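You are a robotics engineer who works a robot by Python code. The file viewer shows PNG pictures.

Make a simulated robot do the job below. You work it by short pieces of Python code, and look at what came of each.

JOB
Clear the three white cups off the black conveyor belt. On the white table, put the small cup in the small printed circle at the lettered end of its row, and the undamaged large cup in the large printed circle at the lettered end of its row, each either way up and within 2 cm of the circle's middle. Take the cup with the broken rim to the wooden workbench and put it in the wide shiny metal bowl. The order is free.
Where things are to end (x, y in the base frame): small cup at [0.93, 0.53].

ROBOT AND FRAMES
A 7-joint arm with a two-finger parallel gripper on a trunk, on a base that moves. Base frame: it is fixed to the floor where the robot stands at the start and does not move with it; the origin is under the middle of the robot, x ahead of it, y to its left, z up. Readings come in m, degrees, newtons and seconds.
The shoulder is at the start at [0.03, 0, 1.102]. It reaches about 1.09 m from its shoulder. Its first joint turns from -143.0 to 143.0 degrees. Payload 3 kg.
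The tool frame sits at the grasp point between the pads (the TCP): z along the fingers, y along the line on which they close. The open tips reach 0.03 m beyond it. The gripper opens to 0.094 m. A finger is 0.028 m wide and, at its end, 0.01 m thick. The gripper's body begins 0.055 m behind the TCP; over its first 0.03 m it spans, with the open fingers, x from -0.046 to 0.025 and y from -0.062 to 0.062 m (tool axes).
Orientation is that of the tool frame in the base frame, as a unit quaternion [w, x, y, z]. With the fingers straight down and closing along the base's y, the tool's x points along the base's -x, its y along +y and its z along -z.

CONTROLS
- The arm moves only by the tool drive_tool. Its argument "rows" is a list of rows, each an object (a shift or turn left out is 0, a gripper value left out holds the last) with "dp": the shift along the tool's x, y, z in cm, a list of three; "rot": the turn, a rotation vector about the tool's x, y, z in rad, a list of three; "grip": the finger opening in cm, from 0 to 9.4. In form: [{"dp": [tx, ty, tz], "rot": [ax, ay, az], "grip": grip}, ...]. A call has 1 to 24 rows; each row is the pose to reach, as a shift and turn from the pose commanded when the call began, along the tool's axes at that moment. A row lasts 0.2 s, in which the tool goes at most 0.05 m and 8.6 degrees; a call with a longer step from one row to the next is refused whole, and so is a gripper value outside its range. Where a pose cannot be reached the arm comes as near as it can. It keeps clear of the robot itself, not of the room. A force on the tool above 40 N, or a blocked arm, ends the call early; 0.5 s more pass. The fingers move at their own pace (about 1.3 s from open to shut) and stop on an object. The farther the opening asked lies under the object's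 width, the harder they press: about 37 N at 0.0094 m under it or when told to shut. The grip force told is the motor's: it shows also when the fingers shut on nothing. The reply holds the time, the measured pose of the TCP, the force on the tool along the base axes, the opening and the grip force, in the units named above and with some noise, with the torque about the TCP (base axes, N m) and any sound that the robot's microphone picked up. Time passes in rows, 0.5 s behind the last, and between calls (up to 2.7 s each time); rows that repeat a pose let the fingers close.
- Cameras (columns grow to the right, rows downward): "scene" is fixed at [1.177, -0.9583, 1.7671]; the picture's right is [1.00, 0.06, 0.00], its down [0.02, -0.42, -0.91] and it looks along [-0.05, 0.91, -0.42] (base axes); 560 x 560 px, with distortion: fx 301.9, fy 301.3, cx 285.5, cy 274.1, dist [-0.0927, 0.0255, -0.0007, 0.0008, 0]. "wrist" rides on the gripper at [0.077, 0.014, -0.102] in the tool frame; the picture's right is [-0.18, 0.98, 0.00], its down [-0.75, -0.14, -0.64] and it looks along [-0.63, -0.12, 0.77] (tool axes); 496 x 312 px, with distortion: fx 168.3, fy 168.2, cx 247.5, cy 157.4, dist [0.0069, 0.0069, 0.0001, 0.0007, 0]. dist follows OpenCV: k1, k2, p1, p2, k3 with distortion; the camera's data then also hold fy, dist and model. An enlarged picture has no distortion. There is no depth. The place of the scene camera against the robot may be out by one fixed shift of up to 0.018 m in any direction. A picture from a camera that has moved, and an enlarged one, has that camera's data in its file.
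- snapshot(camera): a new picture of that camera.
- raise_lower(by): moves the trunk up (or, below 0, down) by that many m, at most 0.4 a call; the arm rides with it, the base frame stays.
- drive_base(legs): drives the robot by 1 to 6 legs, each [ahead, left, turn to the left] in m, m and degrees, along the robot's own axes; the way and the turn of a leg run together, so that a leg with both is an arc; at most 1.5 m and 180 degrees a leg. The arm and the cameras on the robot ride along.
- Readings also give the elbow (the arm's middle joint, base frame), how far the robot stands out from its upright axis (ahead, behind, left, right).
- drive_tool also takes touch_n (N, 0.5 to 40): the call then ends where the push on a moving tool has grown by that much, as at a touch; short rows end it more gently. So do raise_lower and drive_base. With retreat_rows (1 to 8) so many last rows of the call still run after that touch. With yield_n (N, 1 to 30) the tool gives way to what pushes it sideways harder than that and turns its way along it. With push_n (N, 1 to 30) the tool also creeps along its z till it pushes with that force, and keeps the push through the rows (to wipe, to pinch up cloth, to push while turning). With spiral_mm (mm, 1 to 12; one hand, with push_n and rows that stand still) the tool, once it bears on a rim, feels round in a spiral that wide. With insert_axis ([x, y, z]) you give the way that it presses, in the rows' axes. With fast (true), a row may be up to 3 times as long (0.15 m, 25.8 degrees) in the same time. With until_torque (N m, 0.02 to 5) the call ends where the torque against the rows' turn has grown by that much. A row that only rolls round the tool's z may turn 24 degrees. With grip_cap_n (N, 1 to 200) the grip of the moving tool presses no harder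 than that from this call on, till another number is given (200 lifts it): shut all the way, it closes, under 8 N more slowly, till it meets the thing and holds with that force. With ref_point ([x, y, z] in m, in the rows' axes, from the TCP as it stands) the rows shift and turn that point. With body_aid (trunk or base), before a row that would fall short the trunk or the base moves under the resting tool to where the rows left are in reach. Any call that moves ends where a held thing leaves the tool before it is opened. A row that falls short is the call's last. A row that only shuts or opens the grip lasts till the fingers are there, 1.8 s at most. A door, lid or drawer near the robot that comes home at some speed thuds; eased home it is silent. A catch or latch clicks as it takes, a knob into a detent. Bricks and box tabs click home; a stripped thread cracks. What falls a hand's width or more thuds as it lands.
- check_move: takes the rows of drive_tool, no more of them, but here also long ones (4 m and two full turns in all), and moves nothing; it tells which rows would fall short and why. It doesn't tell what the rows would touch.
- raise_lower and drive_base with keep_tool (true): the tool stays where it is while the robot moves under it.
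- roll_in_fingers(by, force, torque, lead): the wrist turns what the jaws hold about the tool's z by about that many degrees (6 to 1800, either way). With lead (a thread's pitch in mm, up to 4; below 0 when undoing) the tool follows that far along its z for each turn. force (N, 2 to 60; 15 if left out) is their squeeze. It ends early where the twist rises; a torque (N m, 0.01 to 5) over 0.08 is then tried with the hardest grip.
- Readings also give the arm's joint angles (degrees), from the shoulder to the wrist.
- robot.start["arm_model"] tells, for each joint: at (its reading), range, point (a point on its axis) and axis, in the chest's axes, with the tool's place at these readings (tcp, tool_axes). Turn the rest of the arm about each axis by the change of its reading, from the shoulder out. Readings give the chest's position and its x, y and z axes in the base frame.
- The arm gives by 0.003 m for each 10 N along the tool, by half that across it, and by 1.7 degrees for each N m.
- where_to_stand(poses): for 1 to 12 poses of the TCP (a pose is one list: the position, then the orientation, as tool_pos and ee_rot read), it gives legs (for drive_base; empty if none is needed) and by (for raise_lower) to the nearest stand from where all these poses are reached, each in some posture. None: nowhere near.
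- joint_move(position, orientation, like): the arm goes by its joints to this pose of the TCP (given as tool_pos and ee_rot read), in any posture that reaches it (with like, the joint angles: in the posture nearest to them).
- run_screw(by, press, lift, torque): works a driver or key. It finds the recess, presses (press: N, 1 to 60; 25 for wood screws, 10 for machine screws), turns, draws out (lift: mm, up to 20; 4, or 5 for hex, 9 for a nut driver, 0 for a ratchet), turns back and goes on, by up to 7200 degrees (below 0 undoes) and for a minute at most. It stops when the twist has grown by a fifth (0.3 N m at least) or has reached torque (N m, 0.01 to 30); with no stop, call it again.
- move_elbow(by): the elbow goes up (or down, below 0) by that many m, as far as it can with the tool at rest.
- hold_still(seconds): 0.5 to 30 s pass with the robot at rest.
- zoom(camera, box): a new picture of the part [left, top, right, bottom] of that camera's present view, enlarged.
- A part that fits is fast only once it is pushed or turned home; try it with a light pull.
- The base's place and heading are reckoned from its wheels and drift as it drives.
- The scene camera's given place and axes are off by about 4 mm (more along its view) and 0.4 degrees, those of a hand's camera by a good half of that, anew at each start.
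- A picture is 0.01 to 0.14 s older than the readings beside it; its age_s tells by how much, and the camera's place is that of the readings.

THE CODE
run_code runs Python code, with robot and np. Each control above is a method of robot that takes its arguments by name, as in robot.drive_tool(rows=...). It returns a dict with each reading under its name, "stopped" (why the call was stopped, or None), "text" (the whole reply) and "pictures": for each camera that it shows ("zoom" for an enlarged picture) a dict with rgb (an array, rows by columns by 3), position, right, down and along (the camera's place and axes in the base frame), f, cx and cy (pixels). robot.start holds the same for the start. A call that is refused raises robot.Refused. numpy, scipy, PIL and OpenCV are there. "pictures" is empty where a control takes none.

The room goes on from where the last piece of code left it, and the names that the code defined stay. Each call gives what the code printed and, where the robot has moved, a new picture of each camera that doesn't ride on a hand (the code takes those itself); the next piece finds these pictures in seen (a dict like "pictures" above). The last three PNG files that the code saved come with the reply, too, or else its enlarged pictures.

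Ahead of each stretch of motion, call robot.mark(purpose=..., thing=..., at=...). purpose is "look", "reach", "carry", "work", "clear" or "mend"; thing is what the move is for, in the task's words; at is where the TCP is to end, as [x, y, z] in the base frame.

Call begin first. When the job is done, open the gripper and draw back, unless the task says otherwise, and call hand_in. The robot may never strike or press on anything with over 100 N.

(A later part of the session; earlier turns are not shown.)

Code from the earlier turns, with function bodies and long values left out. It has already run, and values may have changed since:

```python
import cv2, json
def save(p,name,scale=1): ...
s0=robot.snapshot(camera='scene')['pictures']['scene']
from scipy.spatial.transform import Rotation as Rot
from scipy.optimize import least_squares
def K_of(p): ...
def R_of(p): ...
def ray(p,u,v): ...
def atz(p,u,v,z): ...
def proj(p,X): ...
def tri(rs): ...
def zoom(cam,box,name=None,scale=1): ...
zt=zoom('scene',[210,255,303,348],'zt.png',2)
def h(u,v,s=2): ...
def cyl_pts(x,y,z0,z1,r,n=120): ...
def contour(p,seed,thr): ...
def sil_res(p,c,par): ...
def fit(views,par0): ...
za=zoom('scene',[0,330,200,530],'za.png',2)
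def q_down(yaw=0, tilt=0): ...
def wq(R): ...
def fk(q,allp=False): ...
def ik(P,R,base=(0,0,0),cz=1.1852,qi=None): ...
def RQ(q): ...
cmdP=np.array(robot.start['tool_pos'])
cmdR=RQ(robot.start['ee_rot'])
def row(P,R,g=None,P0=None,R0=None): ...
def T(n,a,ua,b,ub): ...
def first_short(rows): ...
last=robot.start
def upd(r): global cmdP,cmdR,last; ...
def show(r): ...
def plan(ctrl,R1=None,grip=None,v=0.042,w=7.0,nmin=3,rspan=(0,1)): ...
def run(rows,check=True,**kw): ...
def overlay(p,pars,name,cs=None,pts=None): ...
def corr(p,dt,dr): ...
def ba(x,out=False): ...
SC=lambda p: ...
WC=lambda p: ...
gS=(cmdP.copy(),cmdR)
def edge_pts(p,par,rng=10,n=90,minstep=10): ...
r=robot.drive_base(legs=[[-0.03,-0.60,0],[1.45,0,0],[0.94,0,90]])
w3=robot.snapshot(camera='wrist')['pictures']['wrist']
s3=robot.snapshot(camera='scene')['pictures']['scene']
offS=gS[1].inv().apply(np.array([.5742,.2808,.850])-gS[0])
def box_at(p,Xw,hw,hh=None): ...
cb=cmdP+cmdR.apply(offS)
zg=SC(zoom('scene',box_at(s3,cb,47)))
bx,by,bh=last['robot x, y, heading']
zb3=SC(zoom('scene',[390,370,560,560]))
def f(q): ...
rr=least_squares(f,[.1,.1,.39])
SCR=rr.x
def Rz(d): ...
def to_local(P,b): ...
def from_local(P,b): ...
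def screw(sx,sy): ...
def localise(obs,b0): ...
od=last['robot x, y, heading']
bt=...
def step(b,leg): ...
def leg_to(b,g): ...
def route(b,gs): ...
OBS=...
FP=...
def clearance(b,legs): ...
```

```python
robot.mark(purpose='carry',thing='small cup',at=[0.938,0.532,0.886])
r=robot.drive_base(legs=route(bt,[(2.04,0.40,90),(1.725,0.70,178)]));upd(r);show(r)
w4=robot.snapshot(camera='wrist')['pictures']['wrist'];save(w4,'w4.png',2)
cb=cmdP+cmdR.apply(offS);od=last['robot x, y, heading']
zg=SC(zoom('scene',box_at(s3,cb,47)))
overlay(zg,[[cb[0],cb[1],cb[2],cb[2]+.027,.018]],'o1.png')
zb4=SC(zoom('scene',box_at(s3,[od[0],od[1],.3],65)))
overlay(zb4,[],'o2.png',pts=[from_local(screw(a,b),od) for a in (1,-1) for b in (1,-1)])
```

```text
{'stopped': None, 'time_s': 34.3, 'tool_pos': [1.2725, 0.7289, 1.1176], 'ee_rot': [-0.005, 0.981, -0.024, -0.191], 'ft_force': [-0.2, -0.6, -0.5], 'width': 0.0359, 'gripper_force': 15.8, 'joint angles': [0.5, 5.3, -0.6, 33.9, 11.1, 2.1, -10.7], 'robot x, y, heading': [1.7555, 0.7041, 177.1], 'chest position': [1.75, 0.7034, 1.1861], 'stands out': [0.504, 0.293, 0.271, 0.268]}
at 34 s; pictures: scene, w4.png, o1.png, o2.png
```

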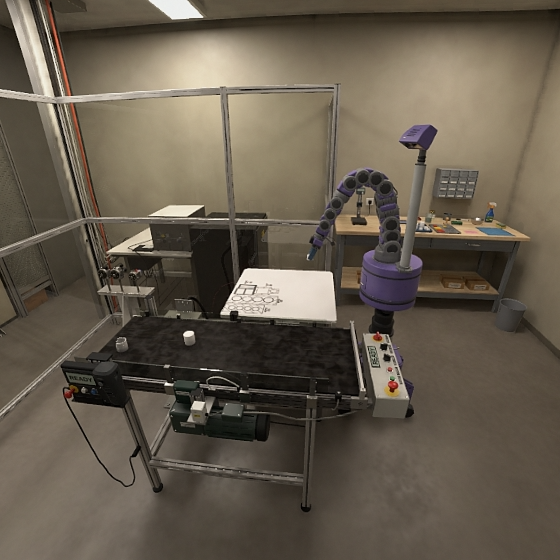

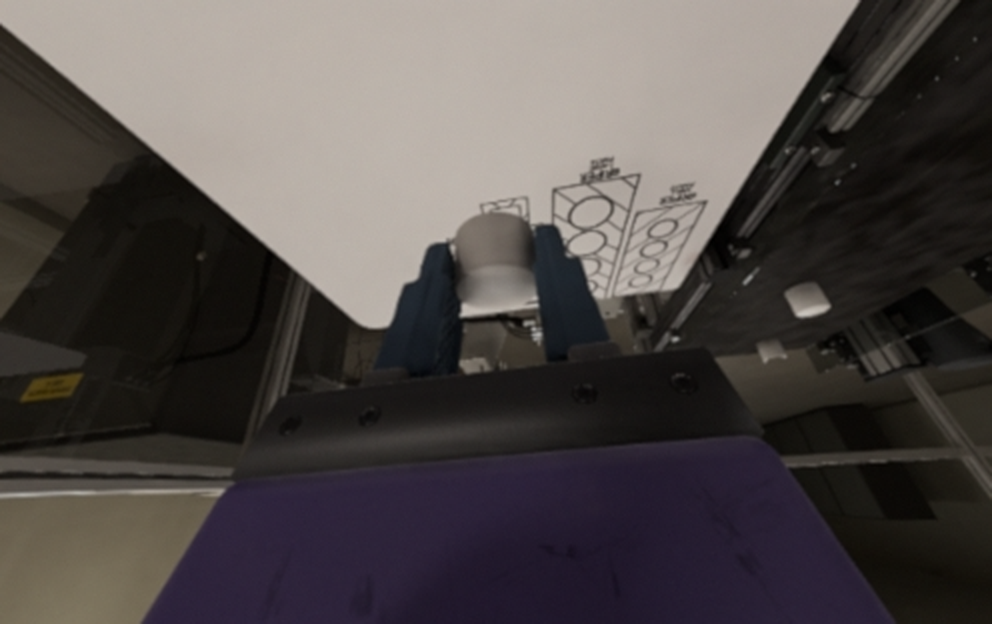

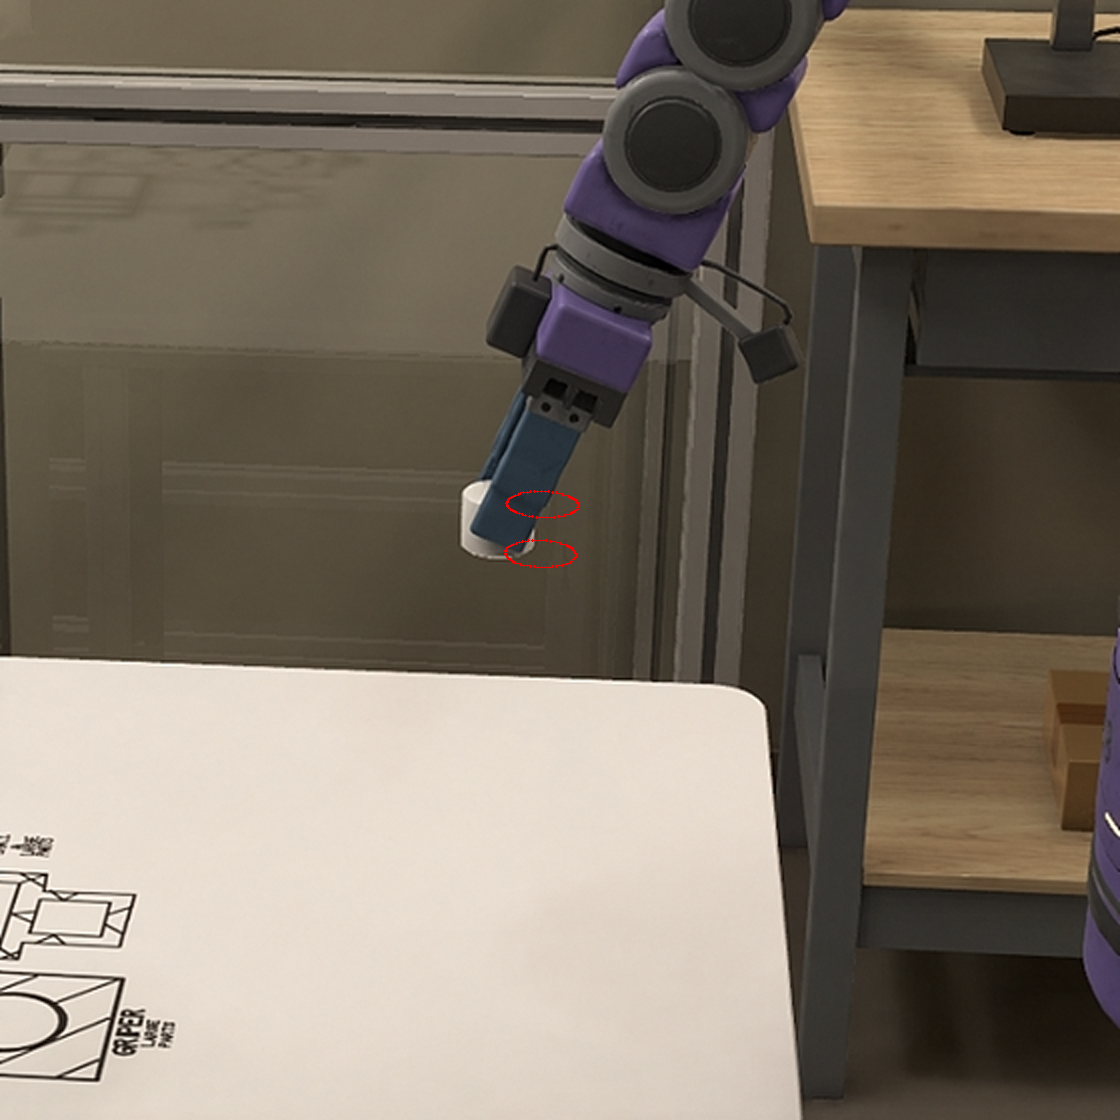

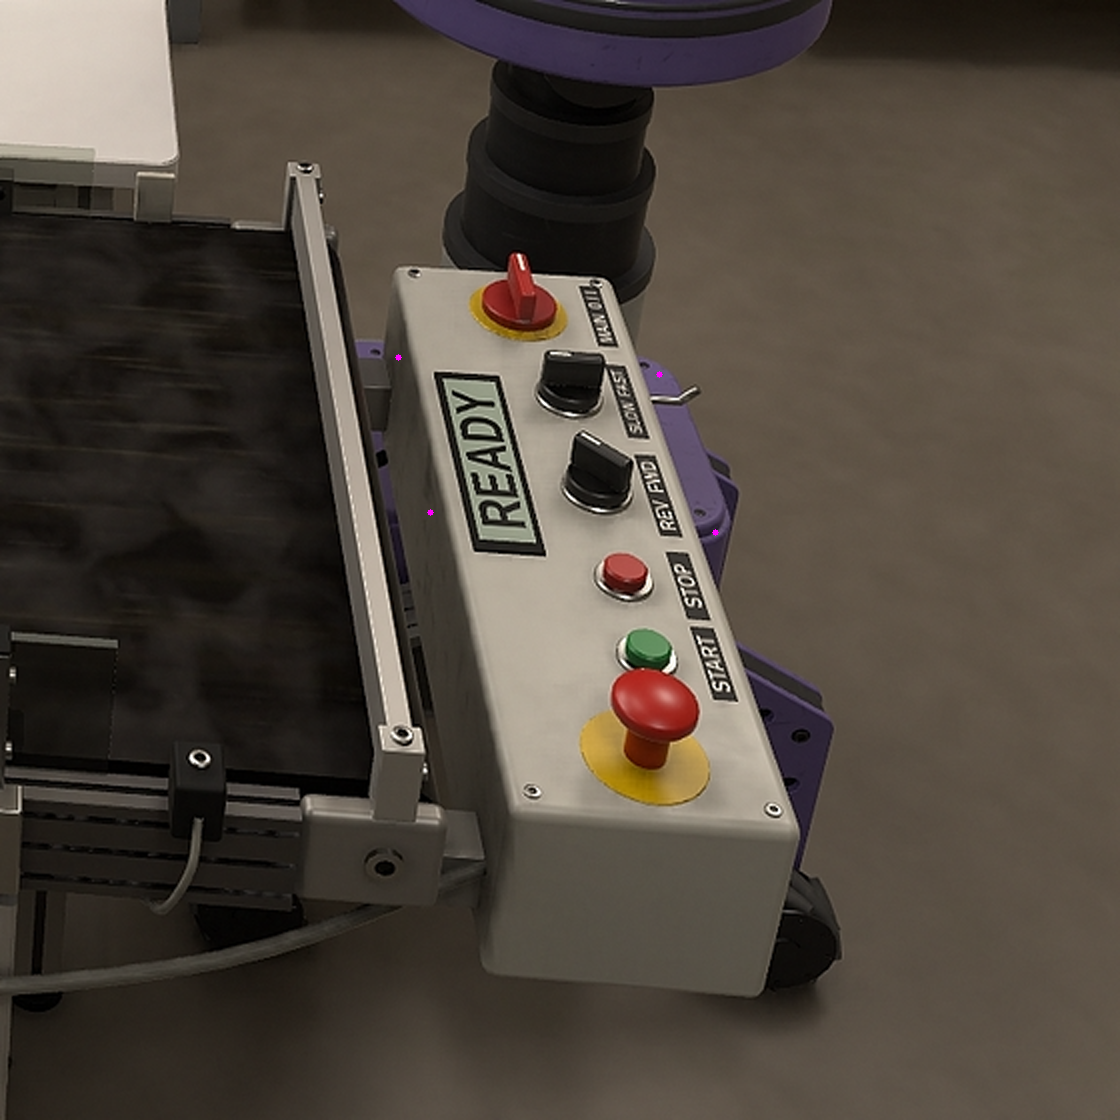

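```python
z6=WC(zoom('wrist',[255,72,375,150],'z6.png',2))
w4c=WC(w4)
sc_o=atz(w4c,*h(662,228),.846); lc_o=atz(w4c,*h(591,212),.846)
print(sc_o,lc_o, np.linalg.norm(sc_o[:2]-od[:2]))
yaw=np.degrees(np.arctan2(sc_o[1]-od[1],sc_o[0]-od[0]+.03));print(yaw)
Rp=q_down(yaw,22)
Gp=sc_o-Rp.apply(offS);print(Gp)
pre=Gp+[0,0,.035]
rows=plan([pre+[.03,.005,.16],pre],Rp);print(len(rows),robot.check_move(rows=rows+[row(Gp+[-.01,0,-.004],Rp)])['text'])
```

```text
[0.9495 0.5267 0.846 ] [1.0134 0.6325 0.846 ] 0.8252489214902595
-167.12233261144476
[0.9586 0.5288 0.885 ]
16 every row is in reach
at 34 s; pictures: scene, z6.png
```

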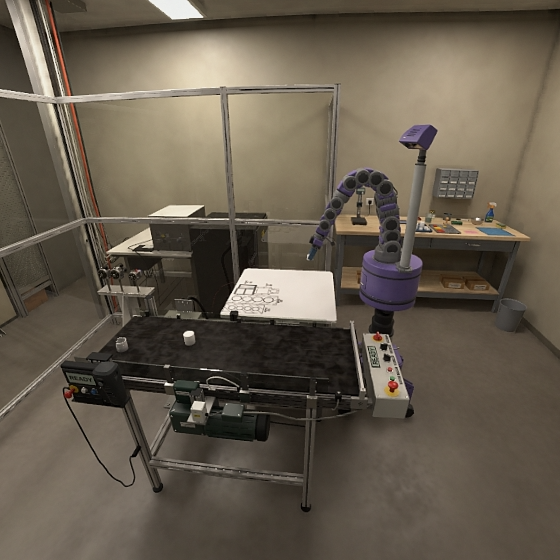

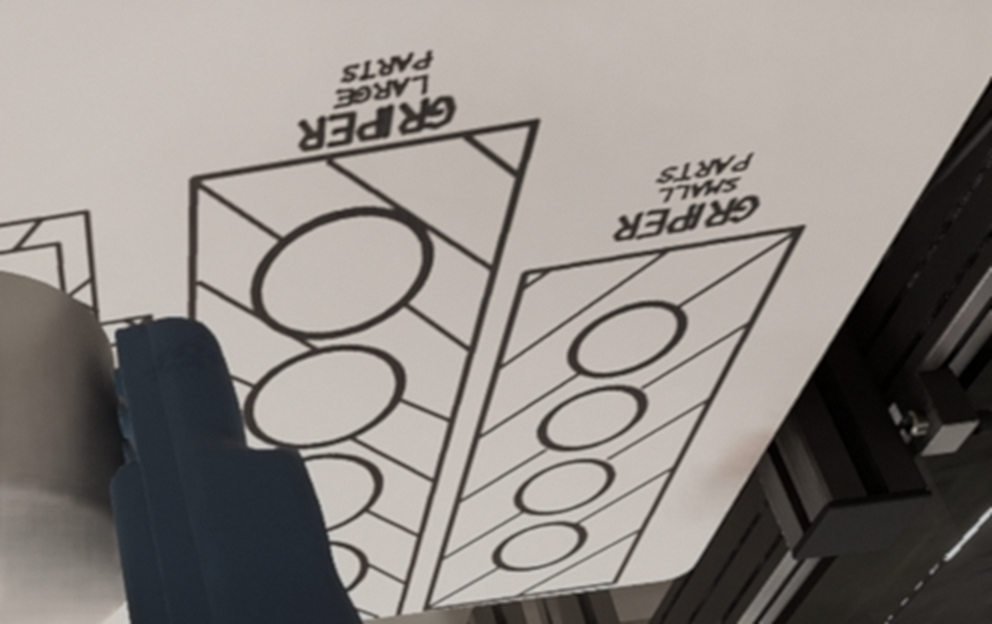

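```python
robot.mark(purpose='carry',thing='small cup',at=[float(x) for x in Gp])
pre=Gp+[0,0,.04]
r=run(plan([pre+[.03,.005,.16],pre],Rp))
z7=WC(zoom('wrist',[150,50,350,180],'z7.png',2))
cb=cmdP+cmdR.apply(offS);print(cb)
zs7=SC(zoom('scene',[210,255,303,348],'zs7.png',2))
```

```text
{'stopped': None, 'time_s': 38.0, 'tool_pos': [0.9581, 0.5296, 0.9259], 'ee_rot': [0.02, 0.975, 0.11, -0.19], 'ft_force': [0.3, 0.2, 0.5], 'width': 0.0359, 'gripper_force': 16.0, 'joint angles': [0.0, 29.7, -11.1, 5.3, -2.9, 15.8, 8.0], 'robot x, y, heading': [1.7556, 0.704, 177.0], 'chest position': [1.7479, 0.7024, 1.1858], 'stands out': [0.815, 0.293, 0.271, 0.268]}
[0.949  0.5276 0.8869]
at 38 s; pictures: scene, z7.png, zs7.png
```

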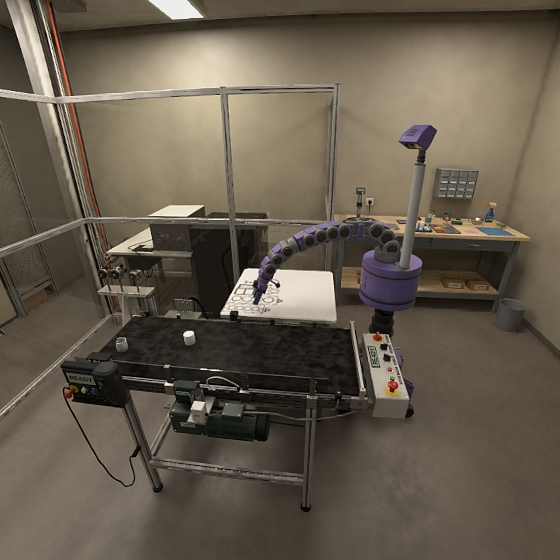

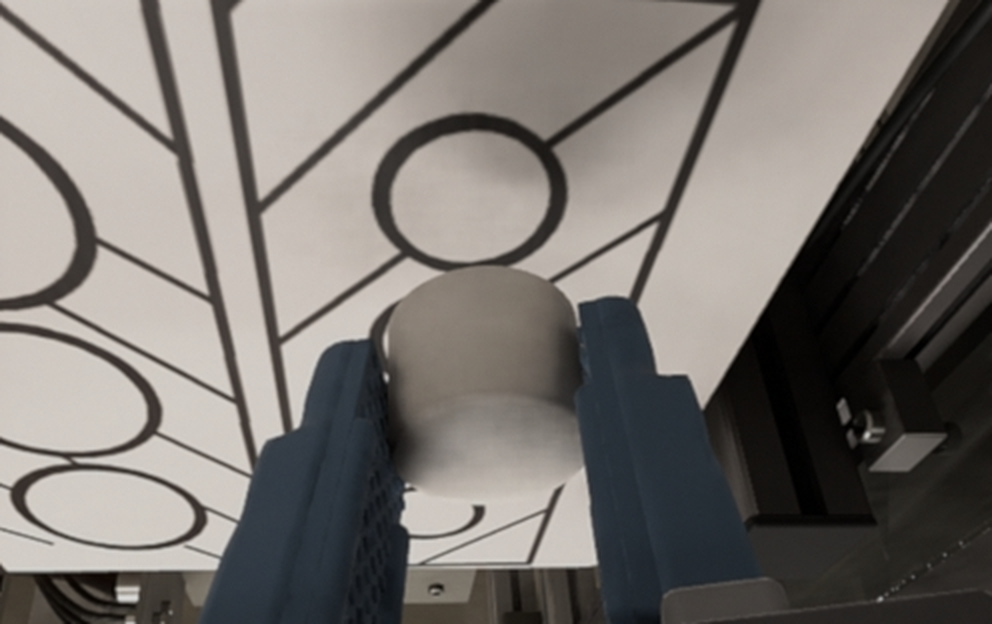

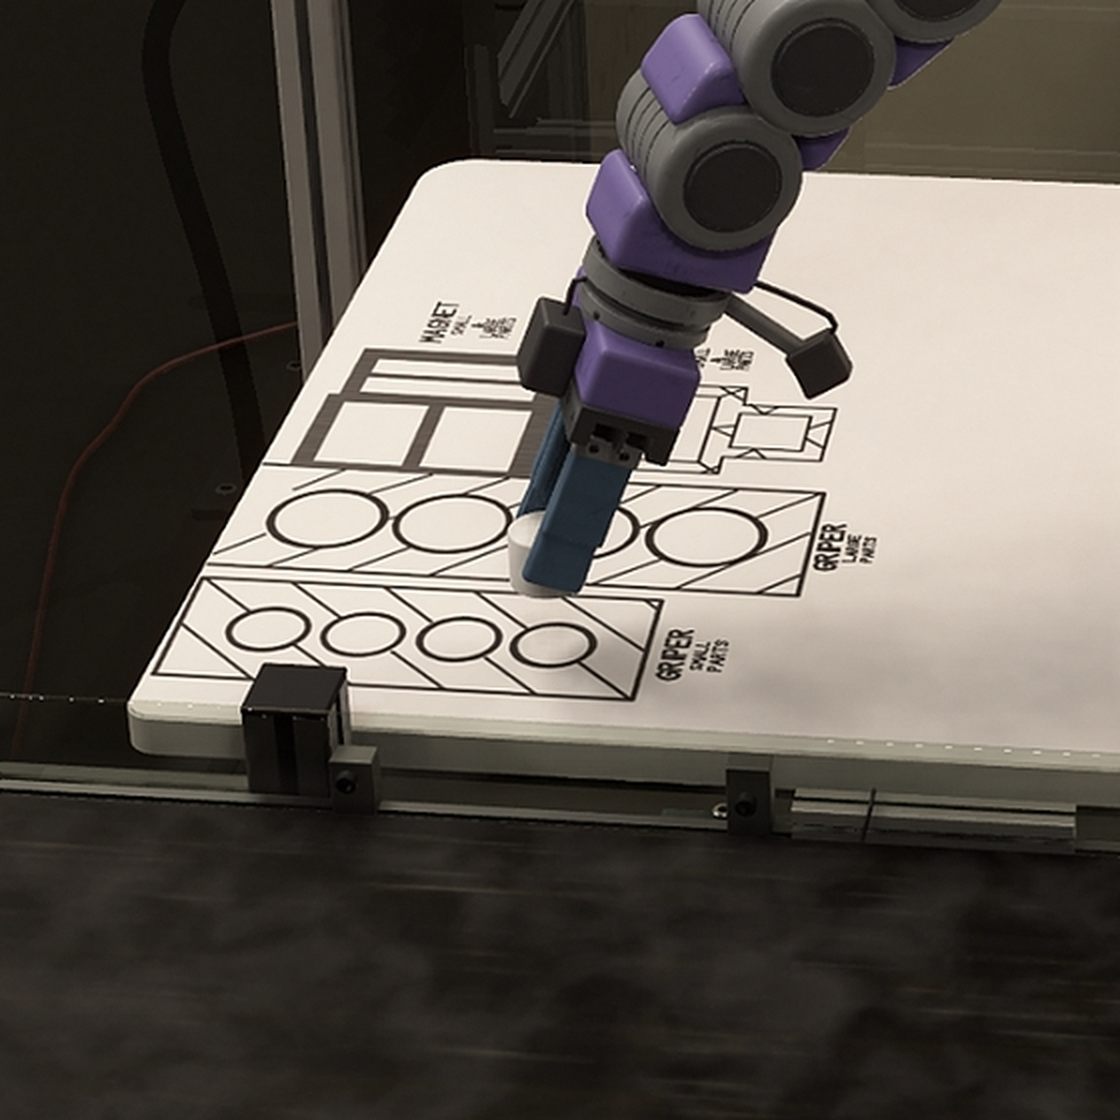

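```python
def circ(p,uvs,z):
    Pp=np.array([atz(p,*h(*uv),z)[:2] for uv in uvs])
    rr=least_squares(lambda q: np.linalg.norm(Pp-q[:2],axis=1)-q[2],np.r_[Pp.mean(0),.02],x_scale=.01); return rr.x
T('j1',z6,(681,306),z7,(546,146));T('j2',z6,(582,371),z7,(409,252));T('j3',z6,(499,368),z7,(254,213));T('j4',z6,(750,322),z7,(668,213))
for z in [.843,.846,.85]:
    print(z,circ(z7,[(381,198),(478,121),(559,193),(460,265),(412,249),(541,149),(406,148),(532,243)],z),circ(z6,[(573,357),(600,376),(682,322),(655,302),(600,320),(655,360)],z))
```

```text
j1 [0.9595 0.5101 0.8471] 0.0013
j2 [0.9312 0.5392 0.847 ] 0.0012
j3 [0.9437 0.5721 0.8483] 0.0014
j4 [0.9381 0.4788 0.8428] 0.0006
0.843 [0.9412 0.5256 0.0197] [0.9412 0.5229 0.0198]
0.846 [0.9437 0.5259 0.0193] [0.9451 0.5246 0.0197]
0.85 [0.9471 0.5262 0.0188] [0.9503 0.5267 0.0194]
at 38 s; pictures: none, as the robot has not moved
```

```python
sc_o=np.array([.9438,.5258,.846])
Gp=sc_o-Rp.apply(offS)
robot.mark(purpose='carry',thing='small cup',at=[float(x) for x in Gp])
def down_rows(G,R,over=0.003):
    H=cmdP[2]-G[2]; hs=[];hh=H
    while hh>-over+1e-6:
        hh=max(-over,hh-np.clip(hh*0.3,0.0013,0.005)); hs.append(hh)
    rows=[]
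    for hh in hs:
        a=np.clip((H-hh)/(H*0.65),0,1); a=a*(2-a)
        rows.append(row(np.r_[cmdP[:2]+(G[:2]-cmdP[:2])*a,G[2]+hh],R))
    return rows
rows=down_rows(Gp,Rp);print(len(rows),Gp)
r=run(rows,touch_n=3)
z8=WC(zoom('wrist',[150,70,350,200],'z8.png',2))
zs8=SC(zoom('scene',[210,255,303,348],'zs8.png',2))
```

```text
15 [0.9528 0.5279 0.885 ]
{'stopped': "stopped in row 12: the force on the tool changed by as much as was asked; the commanded pose now lies on the row's line, as far along as the tool got", 'time_s': 40.8, 'tool_pos': [0.9532, 0.5278, 0.8884], 'ee_rot': [0.02, 0.976, 0.11, -0.189], 'ft_force': [0.4, 0.7, 0.7], 'width': 0.0359, 'gripper_force': 15.8, 'joint angles': [-1.3, 32.1, -10.0, 3.3, -5.4, 16.3, 7.9], 'robot x, y, heading': [1.7557, 0.704, 177.0], 'chest position': [1.7481, 0.7024, 1.1858], 'stands out': [0.819, 0.293, 0.271, 0.268]}
at 41 s; pictures: scene, z8.png, zs8.png
```

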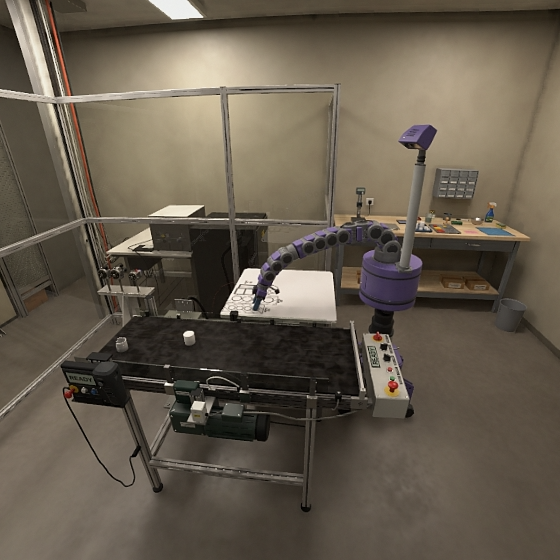

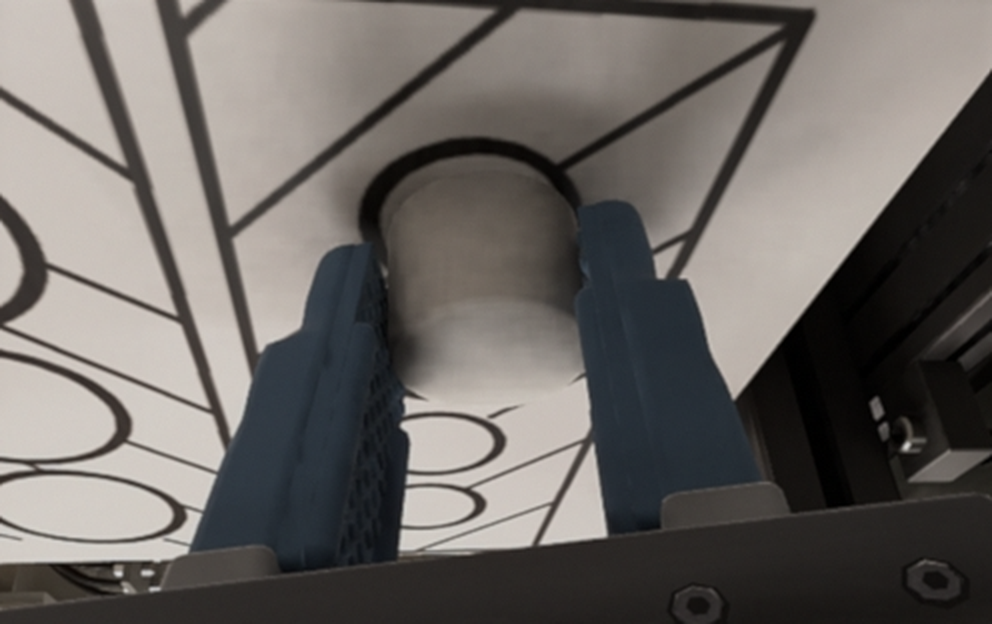

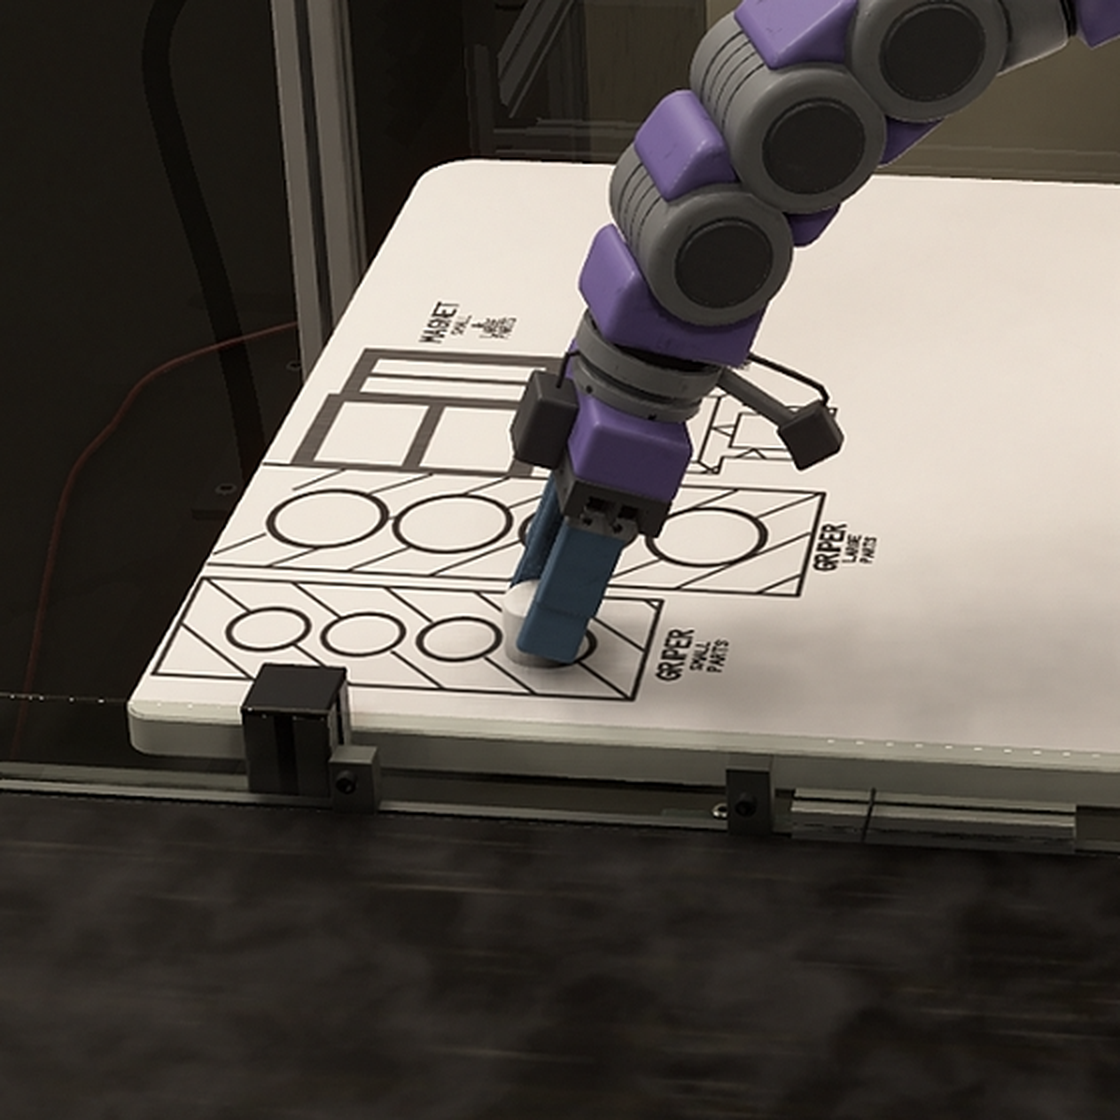

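```python
od=last['robot x, y, heading']
home=from_local([.48,0,1.12],od)
robot.mark(purpose='clear',thing='small cup',at=[float(x) for x in home])
zt_=cmdR.apply([0,0,1])
rows=[{'grip':6.5}]+plan([cmdP-0.17*zt_,home],q_down(od[2],22),8.5,rspan=(.2,1))
r=run(rows)
zs9=SC(zoom('scene',[210,255,303,348],'zs9.png',2))
z9=WC(zoom('wrist',[255,72,375,150],'z9.png',2))
```

```text
{'stopped': None, 'time_s': 45.0, 'tool_pos': [1.276, 0.7308, 1.1188], 'ee_rot': [0.0, 0.981, -0.024, -0.191], 'ft_force': [0.5, 0.1, 0.9], 'width': 0.0848, 'gripper_force': 0.1, 'joint angles': [1.1, 5.2, -0.6, 34.1, 18.9, 2.1, -19.1], 'robot x, y, heading': [1.7557, 0.704, 177.0], 'chest position': [1.7497, 0.7043, 1.1858], 'stands out': [0.501, 0.293, 0.271, 0.268]}
at 45 s; pictures: scene, zs9.png, z9.png
```

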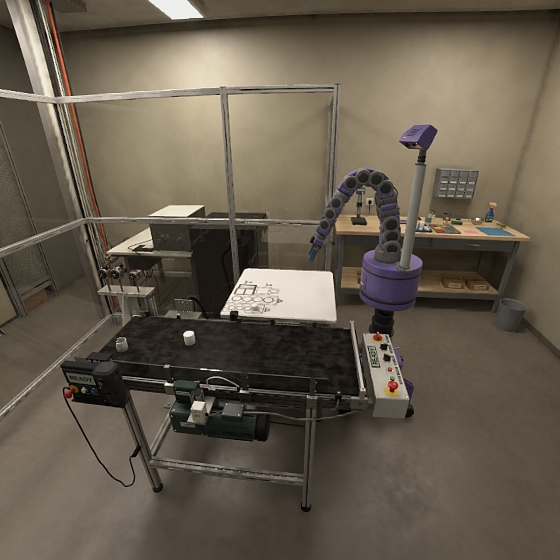

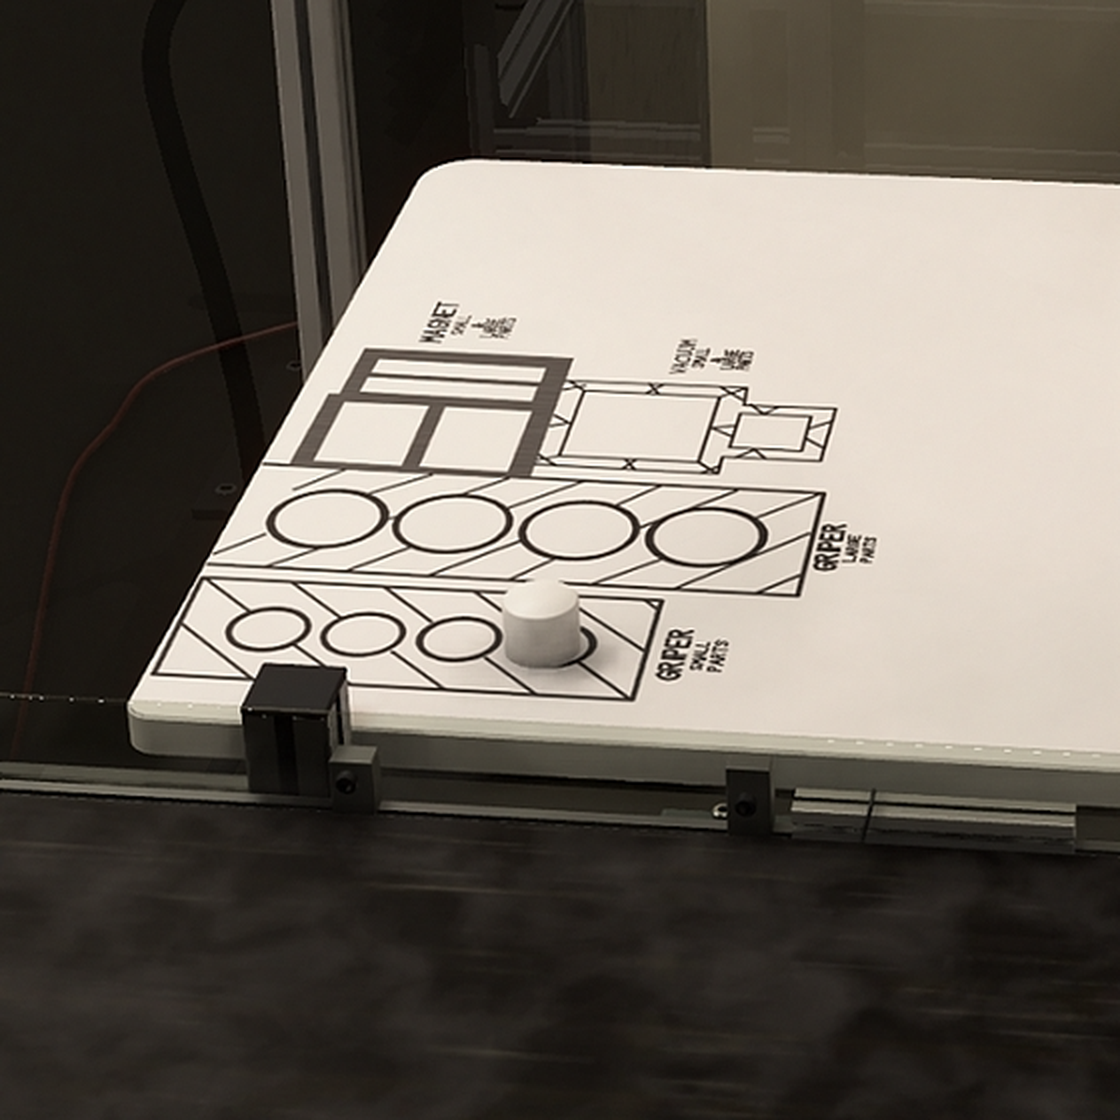

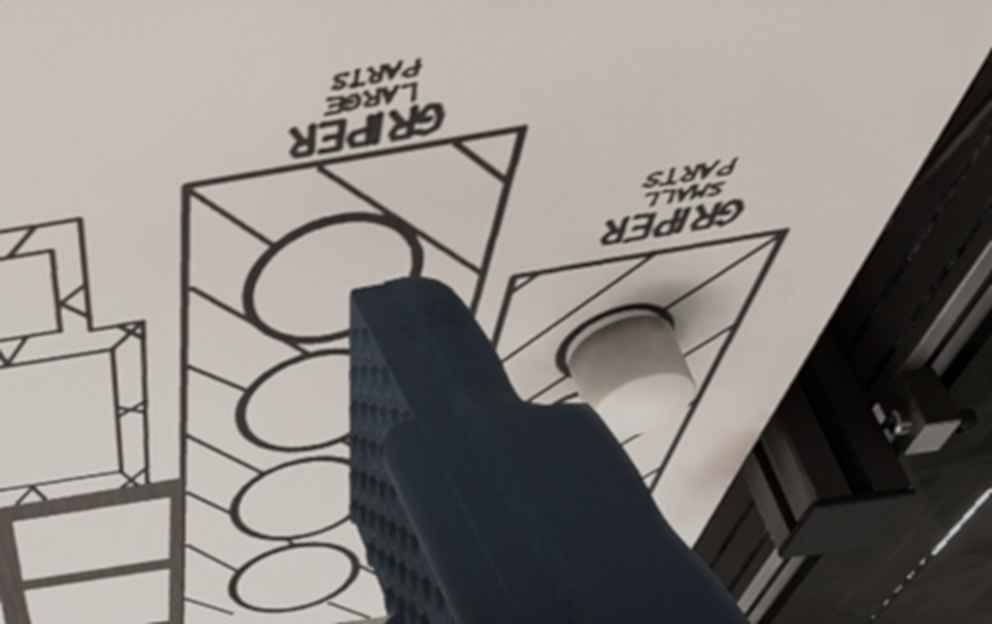

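```python
def align(pairs_,od):
    # pairs of (odometry-frame point, world point) -> true base pose
    rr=least_squares(lambda b: np.concatenate([(from_local(to_local(a,od),b)-w)[:2] for a,w in pairs_]),od,x_scale=[.01,.01,1]); print('true base',rr.x,rr.fun.round(4)); return rr.x
ztc=SC(zt)
PATT={'sSE':atz(ztc,*h(633,699),.848),'sSW':atz(ztc,*h(153,673),.848),'lSE':atz(ztc,*h(799,595),.848),'lNE':atz(ztc,*h(825,493),.848)}
bt=align([(atz(z6,*h(803,227),.85),PATT['sSE']),(atz(z6,*h(616,580),.85),PATT['sSW']),(atz(z6,*h(537,122),.85),PATT['lSE']),(atz(z6,*h(194,179),.85),PATT['lNE'])],od)
L=route(bt,[(2.03,0.66,bt[2]),(2.0,-0.05,bt[2]),(1.50,-0.56,90),(0.98,-0.50,90)]);print(L,clearance(bt,L))
robot.mark(purpose='reach',thing='undamaged large cup',at=[0.654,0.2,0.892])
r=robot.drive_base(legs=L[:3]);upd(r);show(r)
w5=WC(robot.snapshot(camera='wrist')['pictures']['wrist']);save(w5,'w5.png',2)
```

```text
true base [  1.734    0.7185 177.6762] [-0.0007  0.      0.0053  0.002  -0.0023 -0.0012 -0.0023 -0.0009]
[[-0.298, 0.046, 0.0], [0.001, 0.711, 0.0], [-0.024, 0.789, -87.7], [0.06, 0.52, 0.0]] ({'conv': 0.04, 'panel': 0.065, 'table': 0.056, 'motor': 0.015, 'pendant': 0.238}, array([ 0.9799, -0.4999, 89.9762]))
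{'stopped': None, 'time_s': 54.7, 'tool_pos': [1.5084, -0.11, 1.1179], 'ee_rot': [0.135, -0.677, 0.711, 0.134], 'ft_force': [-0.5, 0.3, -0.1], 'width': 0.0848, 'gripper_force': 0.1, 'joint angles': [1.2, 5.2, -0.7, 34.1, 19.0, 2.1, -18.9], 'robot x, y, heading': [1.4842, -0.5861, 87.4], 'chest position': [1.4827, -0.5836, 1.1863], 'stands out': [0.501, 0.283, 0.256, 0.261]}
at 55 s; pictures: scene, w5.png
```

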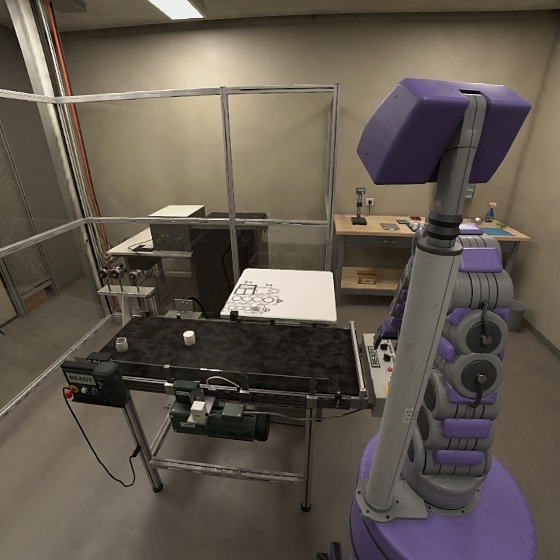

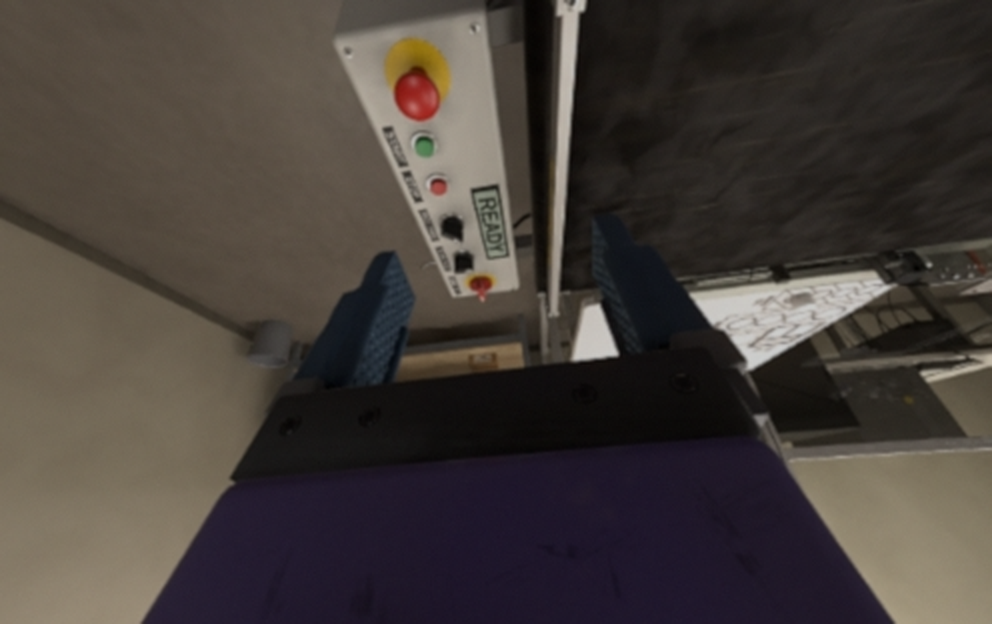

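```python
def movecam(p,od,b):
    q=dict(p); Rr=Rz(b[2]-od[2])
    q['position']=from_local(to_local(p['position'],od),b)
    for k in ('right','down','along'): q[k]=Rr.apply(p[k])
    return q
od=last['robot x, y, heading']
def f(x):
    p=movecam(w5,od,x[:3]); res=[]
    for uw,us in [((348,51),(773,809)),((475,28),(532,791)),((515,288),(414,272)),((456,294),(596,283))]:
        res.append(proj(p,atz(zb4,*h(*us),x[3]))[0]-h(*uw))
    res.append(proj(p,[.926,.531,.863])[0]-h(801,300))
    return np.concatenate(res)
rr=least_squares(f,np.r_[od,.85],x_scale=[.01,.01,1,.01]);print(rr.x,rr.fun)
bt=rr.x[:3];PANZ=rr.x[3]
L=route(bt,[(0.98,-0.50,90)]);print(L)
```

```text
[ 1.504  -0.5762 89.7633  0.83  ] [ 0.351   0.2188 -0.1865 -0.497  -1.182   0.1082 -0.0981  0.7601  1.1666
  2.0155]
[[0.075, 0.524, 0.2]]
at 55 s; pictures: none, as the robot has not moved
```

```python
robot.mark(purpose='reach',thing='undamaged large cup',at=[0.654,0.2,0.892])
od0=od
r=robot.drive_base(legs=L);upd(r);show(r)
od=last['robot x, y, heading']
def carry_true(od0,bt0,od): 
    p=from_local(to_local([od[0],od[1],0],od0),bt0); return np.array([p[0],p[1],bt0[2]+od[2]-od0[2]])
bt=carry_true(od0,bt,od);print(bt)
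w2o=lambda P: from_local(to_local(P,bt),od)
cupL=w2o([.6515,.2045,.85]);print(cupL)
w6=WC(robot.snapshot(camera='wrist')['pictures']['wrist']);save(w6,'w6.png',2)
z10=WC(zoom('wrist',box_at(w6,cupL+[0,0,.024],45,28)));overlay(z10,[[cupL[0],cupL[1],.85,.898,.025]],'o1.png')
```

```text
{'stopped': None, 'time_s': 57.9, 'tool_pos': [0.9824, -0.0042, 1.1177], 'ee_rot': [0.135, -0.677, 0.711, 0.135], 'ft_force': [-0.7, 0.2, -0.4], 'width': 0.0848, 'gripper_force': 0.0, 'joint angles': [1.4, 5.2, -0.6, 34.1, 18.9, 2.1, -19.0], 'robot x, y, heading': [0.9561, -0.4822, 87.6], 'chest position': [0.9564, -0.4795, 1.1864], 'stands out': [0.501, 0.294, 0.266, 0.265]}
[ 0.972  -0.4942 89.9633]
[0.6647 0.2291 0.85  ]
at 58 s; pictures: scene, w6.png, o1.png
```

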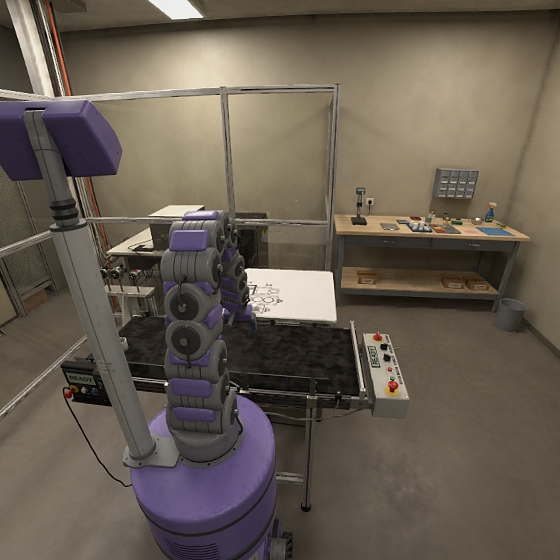

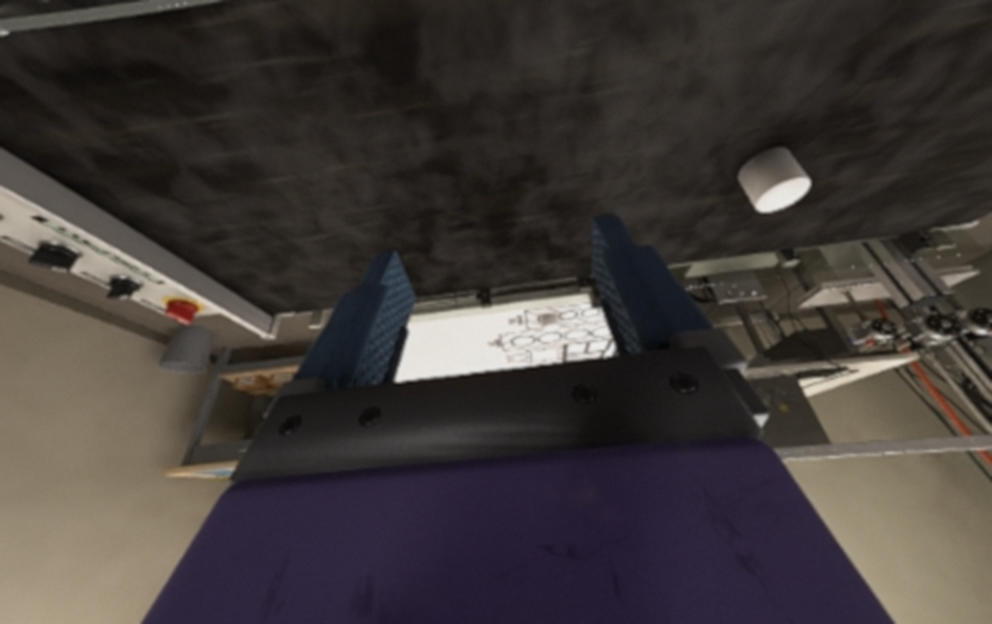

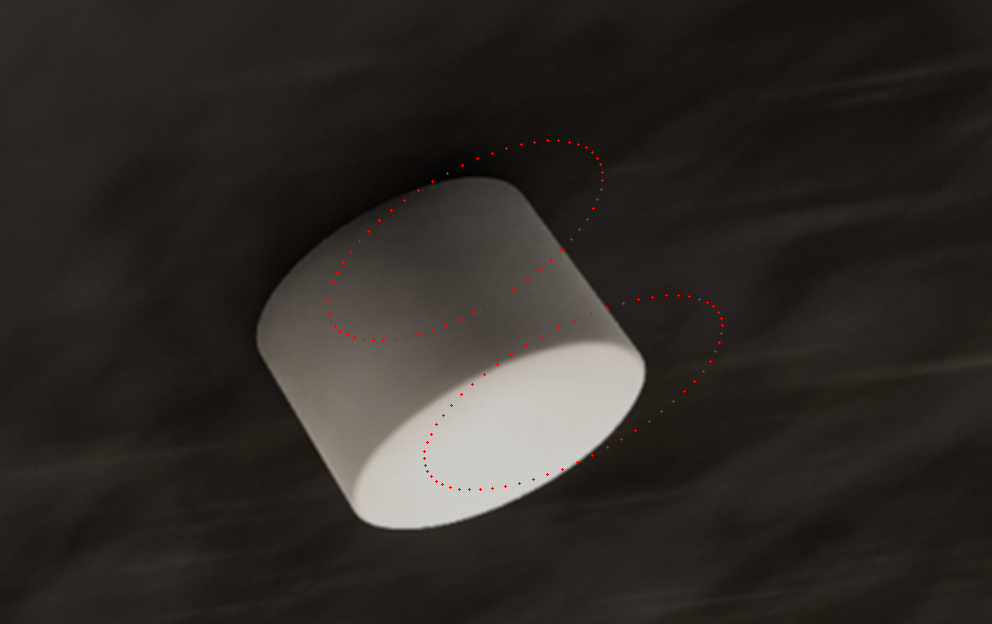

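```python
def fit_xy(p,xy,z0=.85,z1=.898,rad=.025,rng=10,free=False):
    for _ in range(2):
        c=edge_pts(p,[xy[0],xy[1],z0,z1,rad],rng=rng)
        rr=least_squares(lambda q: sil_res(p,c,[q[0],q[1],z0,q[2],q[3]]),[xy[0],xy[1],z1,rad],x_scale=.01,loss='cauchy')
        xy=rr.x[:2];z1,rad=rr.x[2:]
    print('fit',rr.x,np.median(abs(rr.fun)),len(c)); return rr.x
fl=fit_xy(z10,atz(z10,*h(500,436),.898)[:2])
cupL=fl[:2]
sh=from_local([.03,0,0],od)
yaw=np.degrees(np.arctan2(cupL[1]-sh[1],cupL[0]-sh[0]));Rl=q_down(yaw,22);zt_=Rl.apply([0,0,1])
G=np.r_[cupL,.880]-0.014*zt_;pre=G-0.085*zt_;print(yaw,G)
robot.mark(purpose='reach',thing='undamaged large cup',at=[float(x) for x in G])
r=run(plan([pre-0.12*zt_,pre],Rl,8.5))
w7=WC(robot.snapshot(camera='wrist')['pictures']['wrist']);save(w7,'w7.png',2)
z11=WC(zoom('wrist',box_at(w7,np.r_[cupL,.874],60,38)))
fl=fit_xy(z11,cupL,rng=16);overlay(z11,[[fl[0],fl[1],.85,fl[2],fl[3]]],'o1.png')
```

```text
fit [0.6768 0.2351 0.9003 0.0256] 0.209319143832289 90
112.20261040681993 [0.6788 0.2302 0.893 ]
{'stopped': None, 'time_s': 61.5, 'tool_pos': [0.6883, 0.1989, 0.9749], 'ee_rot': [-0.106, 0.815, -0.548, -0.158], 'ft_force': [0.1, -1.1, -0.2], 'width': 0.0848, 'gripper_force': 0.1, 'joint angles': [-6.0, 21.7, -16.0, 15.4, 16.5, 9.6, 0.3], 'robot x, y, heading': [0.9557, -0.4821, 87.6], 'chest position': [0.9526, -0.4773, 1.186], 'stands out': [0.711, 0.293, 0.357, 0.265]}
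fit [0.6758 0.2358 0.8998 0.0254] 0.24139103395782513 90
at 62 s; pictures: scene, w7.png, o1.png
```

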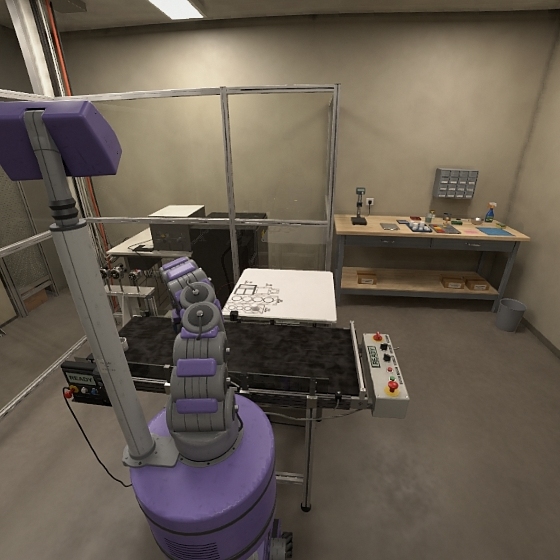

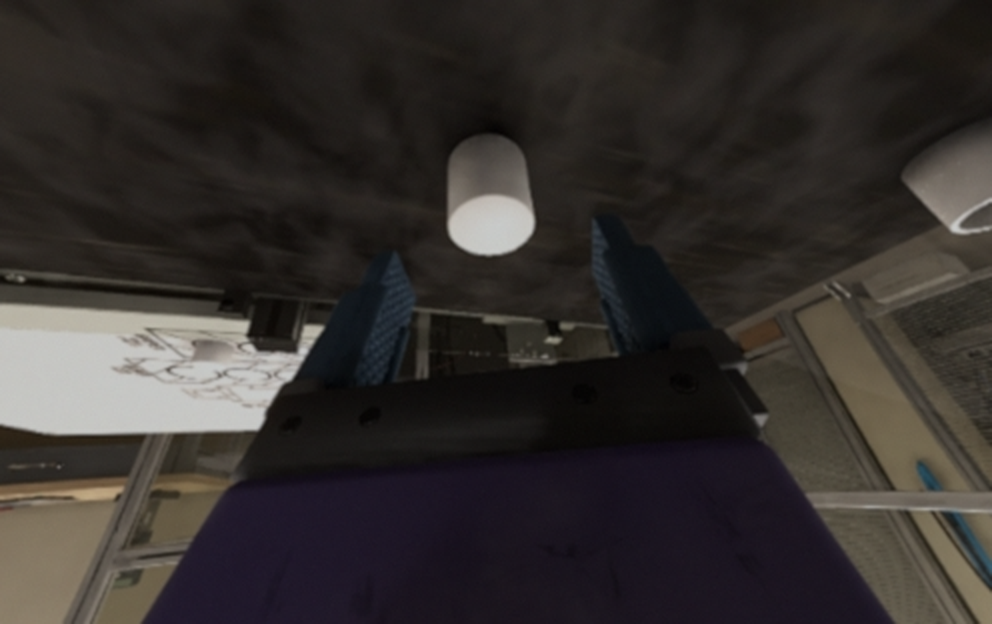

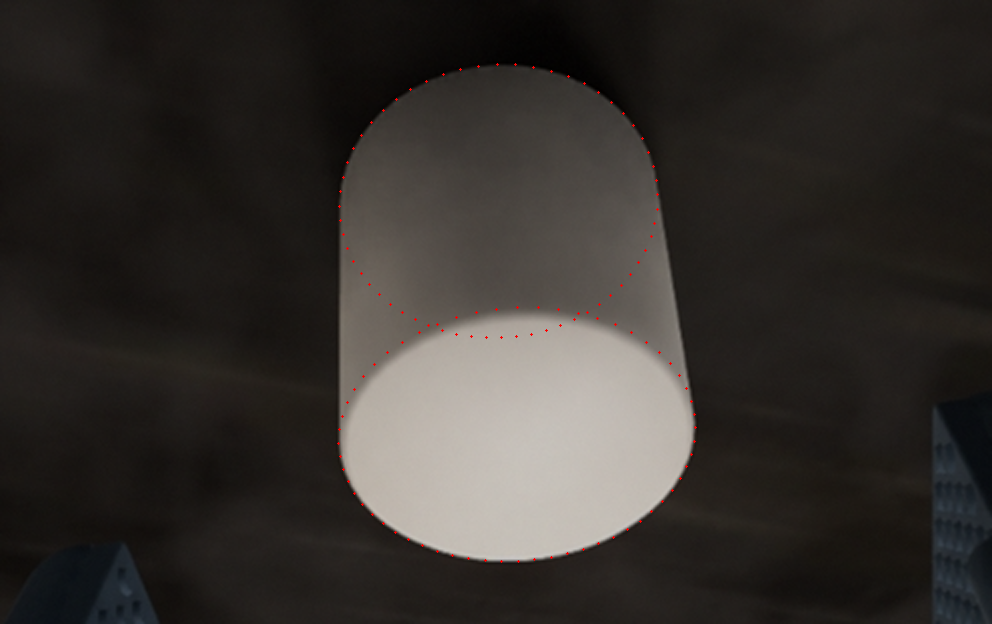

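```python
cupL=fl[:2]+[.0005,-.001]
G=np.r_[cupL,.879]-0.014*zt_
robot.mark(purpose='reach',thing='undamaged large cup',at=[float(x) for x in G])
r=run(plan([G-0.045*zt_,G],Rl,v=0.022))
z12=WC(zoom('wrist',[170,80,330,200]))
fl2=fit_xy(z12,cupL,z1=.9,rng=12);overlay(z12,[[fl2[0],fl2[1],.85,fl2[2],fl2[3]]],'o1.png')
u=proj(z12,np.r_[cupL,.9])[0]; bright=np.asarray(z12['rgb'])[int(u[1]),int(u[0])].mean();print(bright)
if np.linalg.norm(fl2[:2]-cupL)<.005 and abs(fl2[3]-.025)<.0015 and bright>90:
    r=run([{'grip':0}],check=False,grip_cap_n=18)
    gL=(cmdP.copy(),cmdR)
    z13=WC(zoom('wrist',[170,80,330,200],'z13.png',2))
```

```text
{'stopped': None, 'time_s': 63.1, 'tool_pos': [0.6798, 0.2305, 0.8896], 'ee_rot': [-0.106, 0.815, -0.548, -0.158], 'ft_force': [0.7, 0.6, -0.1], 'width': 0.0848, 'gripper_force': 0.1, 'joint angles': [-6.2, 27.5, -13.7, 10.9, 0.0, 10.3, 9.3], 'robot x, y, heading': [0.9557, -0.4821, 87.6], 'chest position': [0.9526, -0.477, 1.186], 'stands out': [0.743, 0.293, 0.366, 0.265]}
fit [0.675  0.238  0.9006 0.0255] 0.27526274985594057 90
205.66666666666666
{'stopped': None, 'time_s': 65.0, 'tool_pos': [0.6798, 0.2314, 0.89], 'ee_rot': [-0.108, 0.815, -0.548, -0.156], 'ft_force': [0.4, 0.6, -0.8], 'width': 0.0536, 'gripper_force': 17.6, 'joint angles': [-6.6, 27.5, -13.5, 11.0, -0.7, 10.3, 9.9], 'robot x, y, heading': [0.9557, -0.4822, 87.6], 'chest position': [0.9526, -0.477, 1.186], 'stands out': [0.736, 0.293, 0.353, 0.265]}
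at 65 s; pictures: scene, o1.png, z13.png
```

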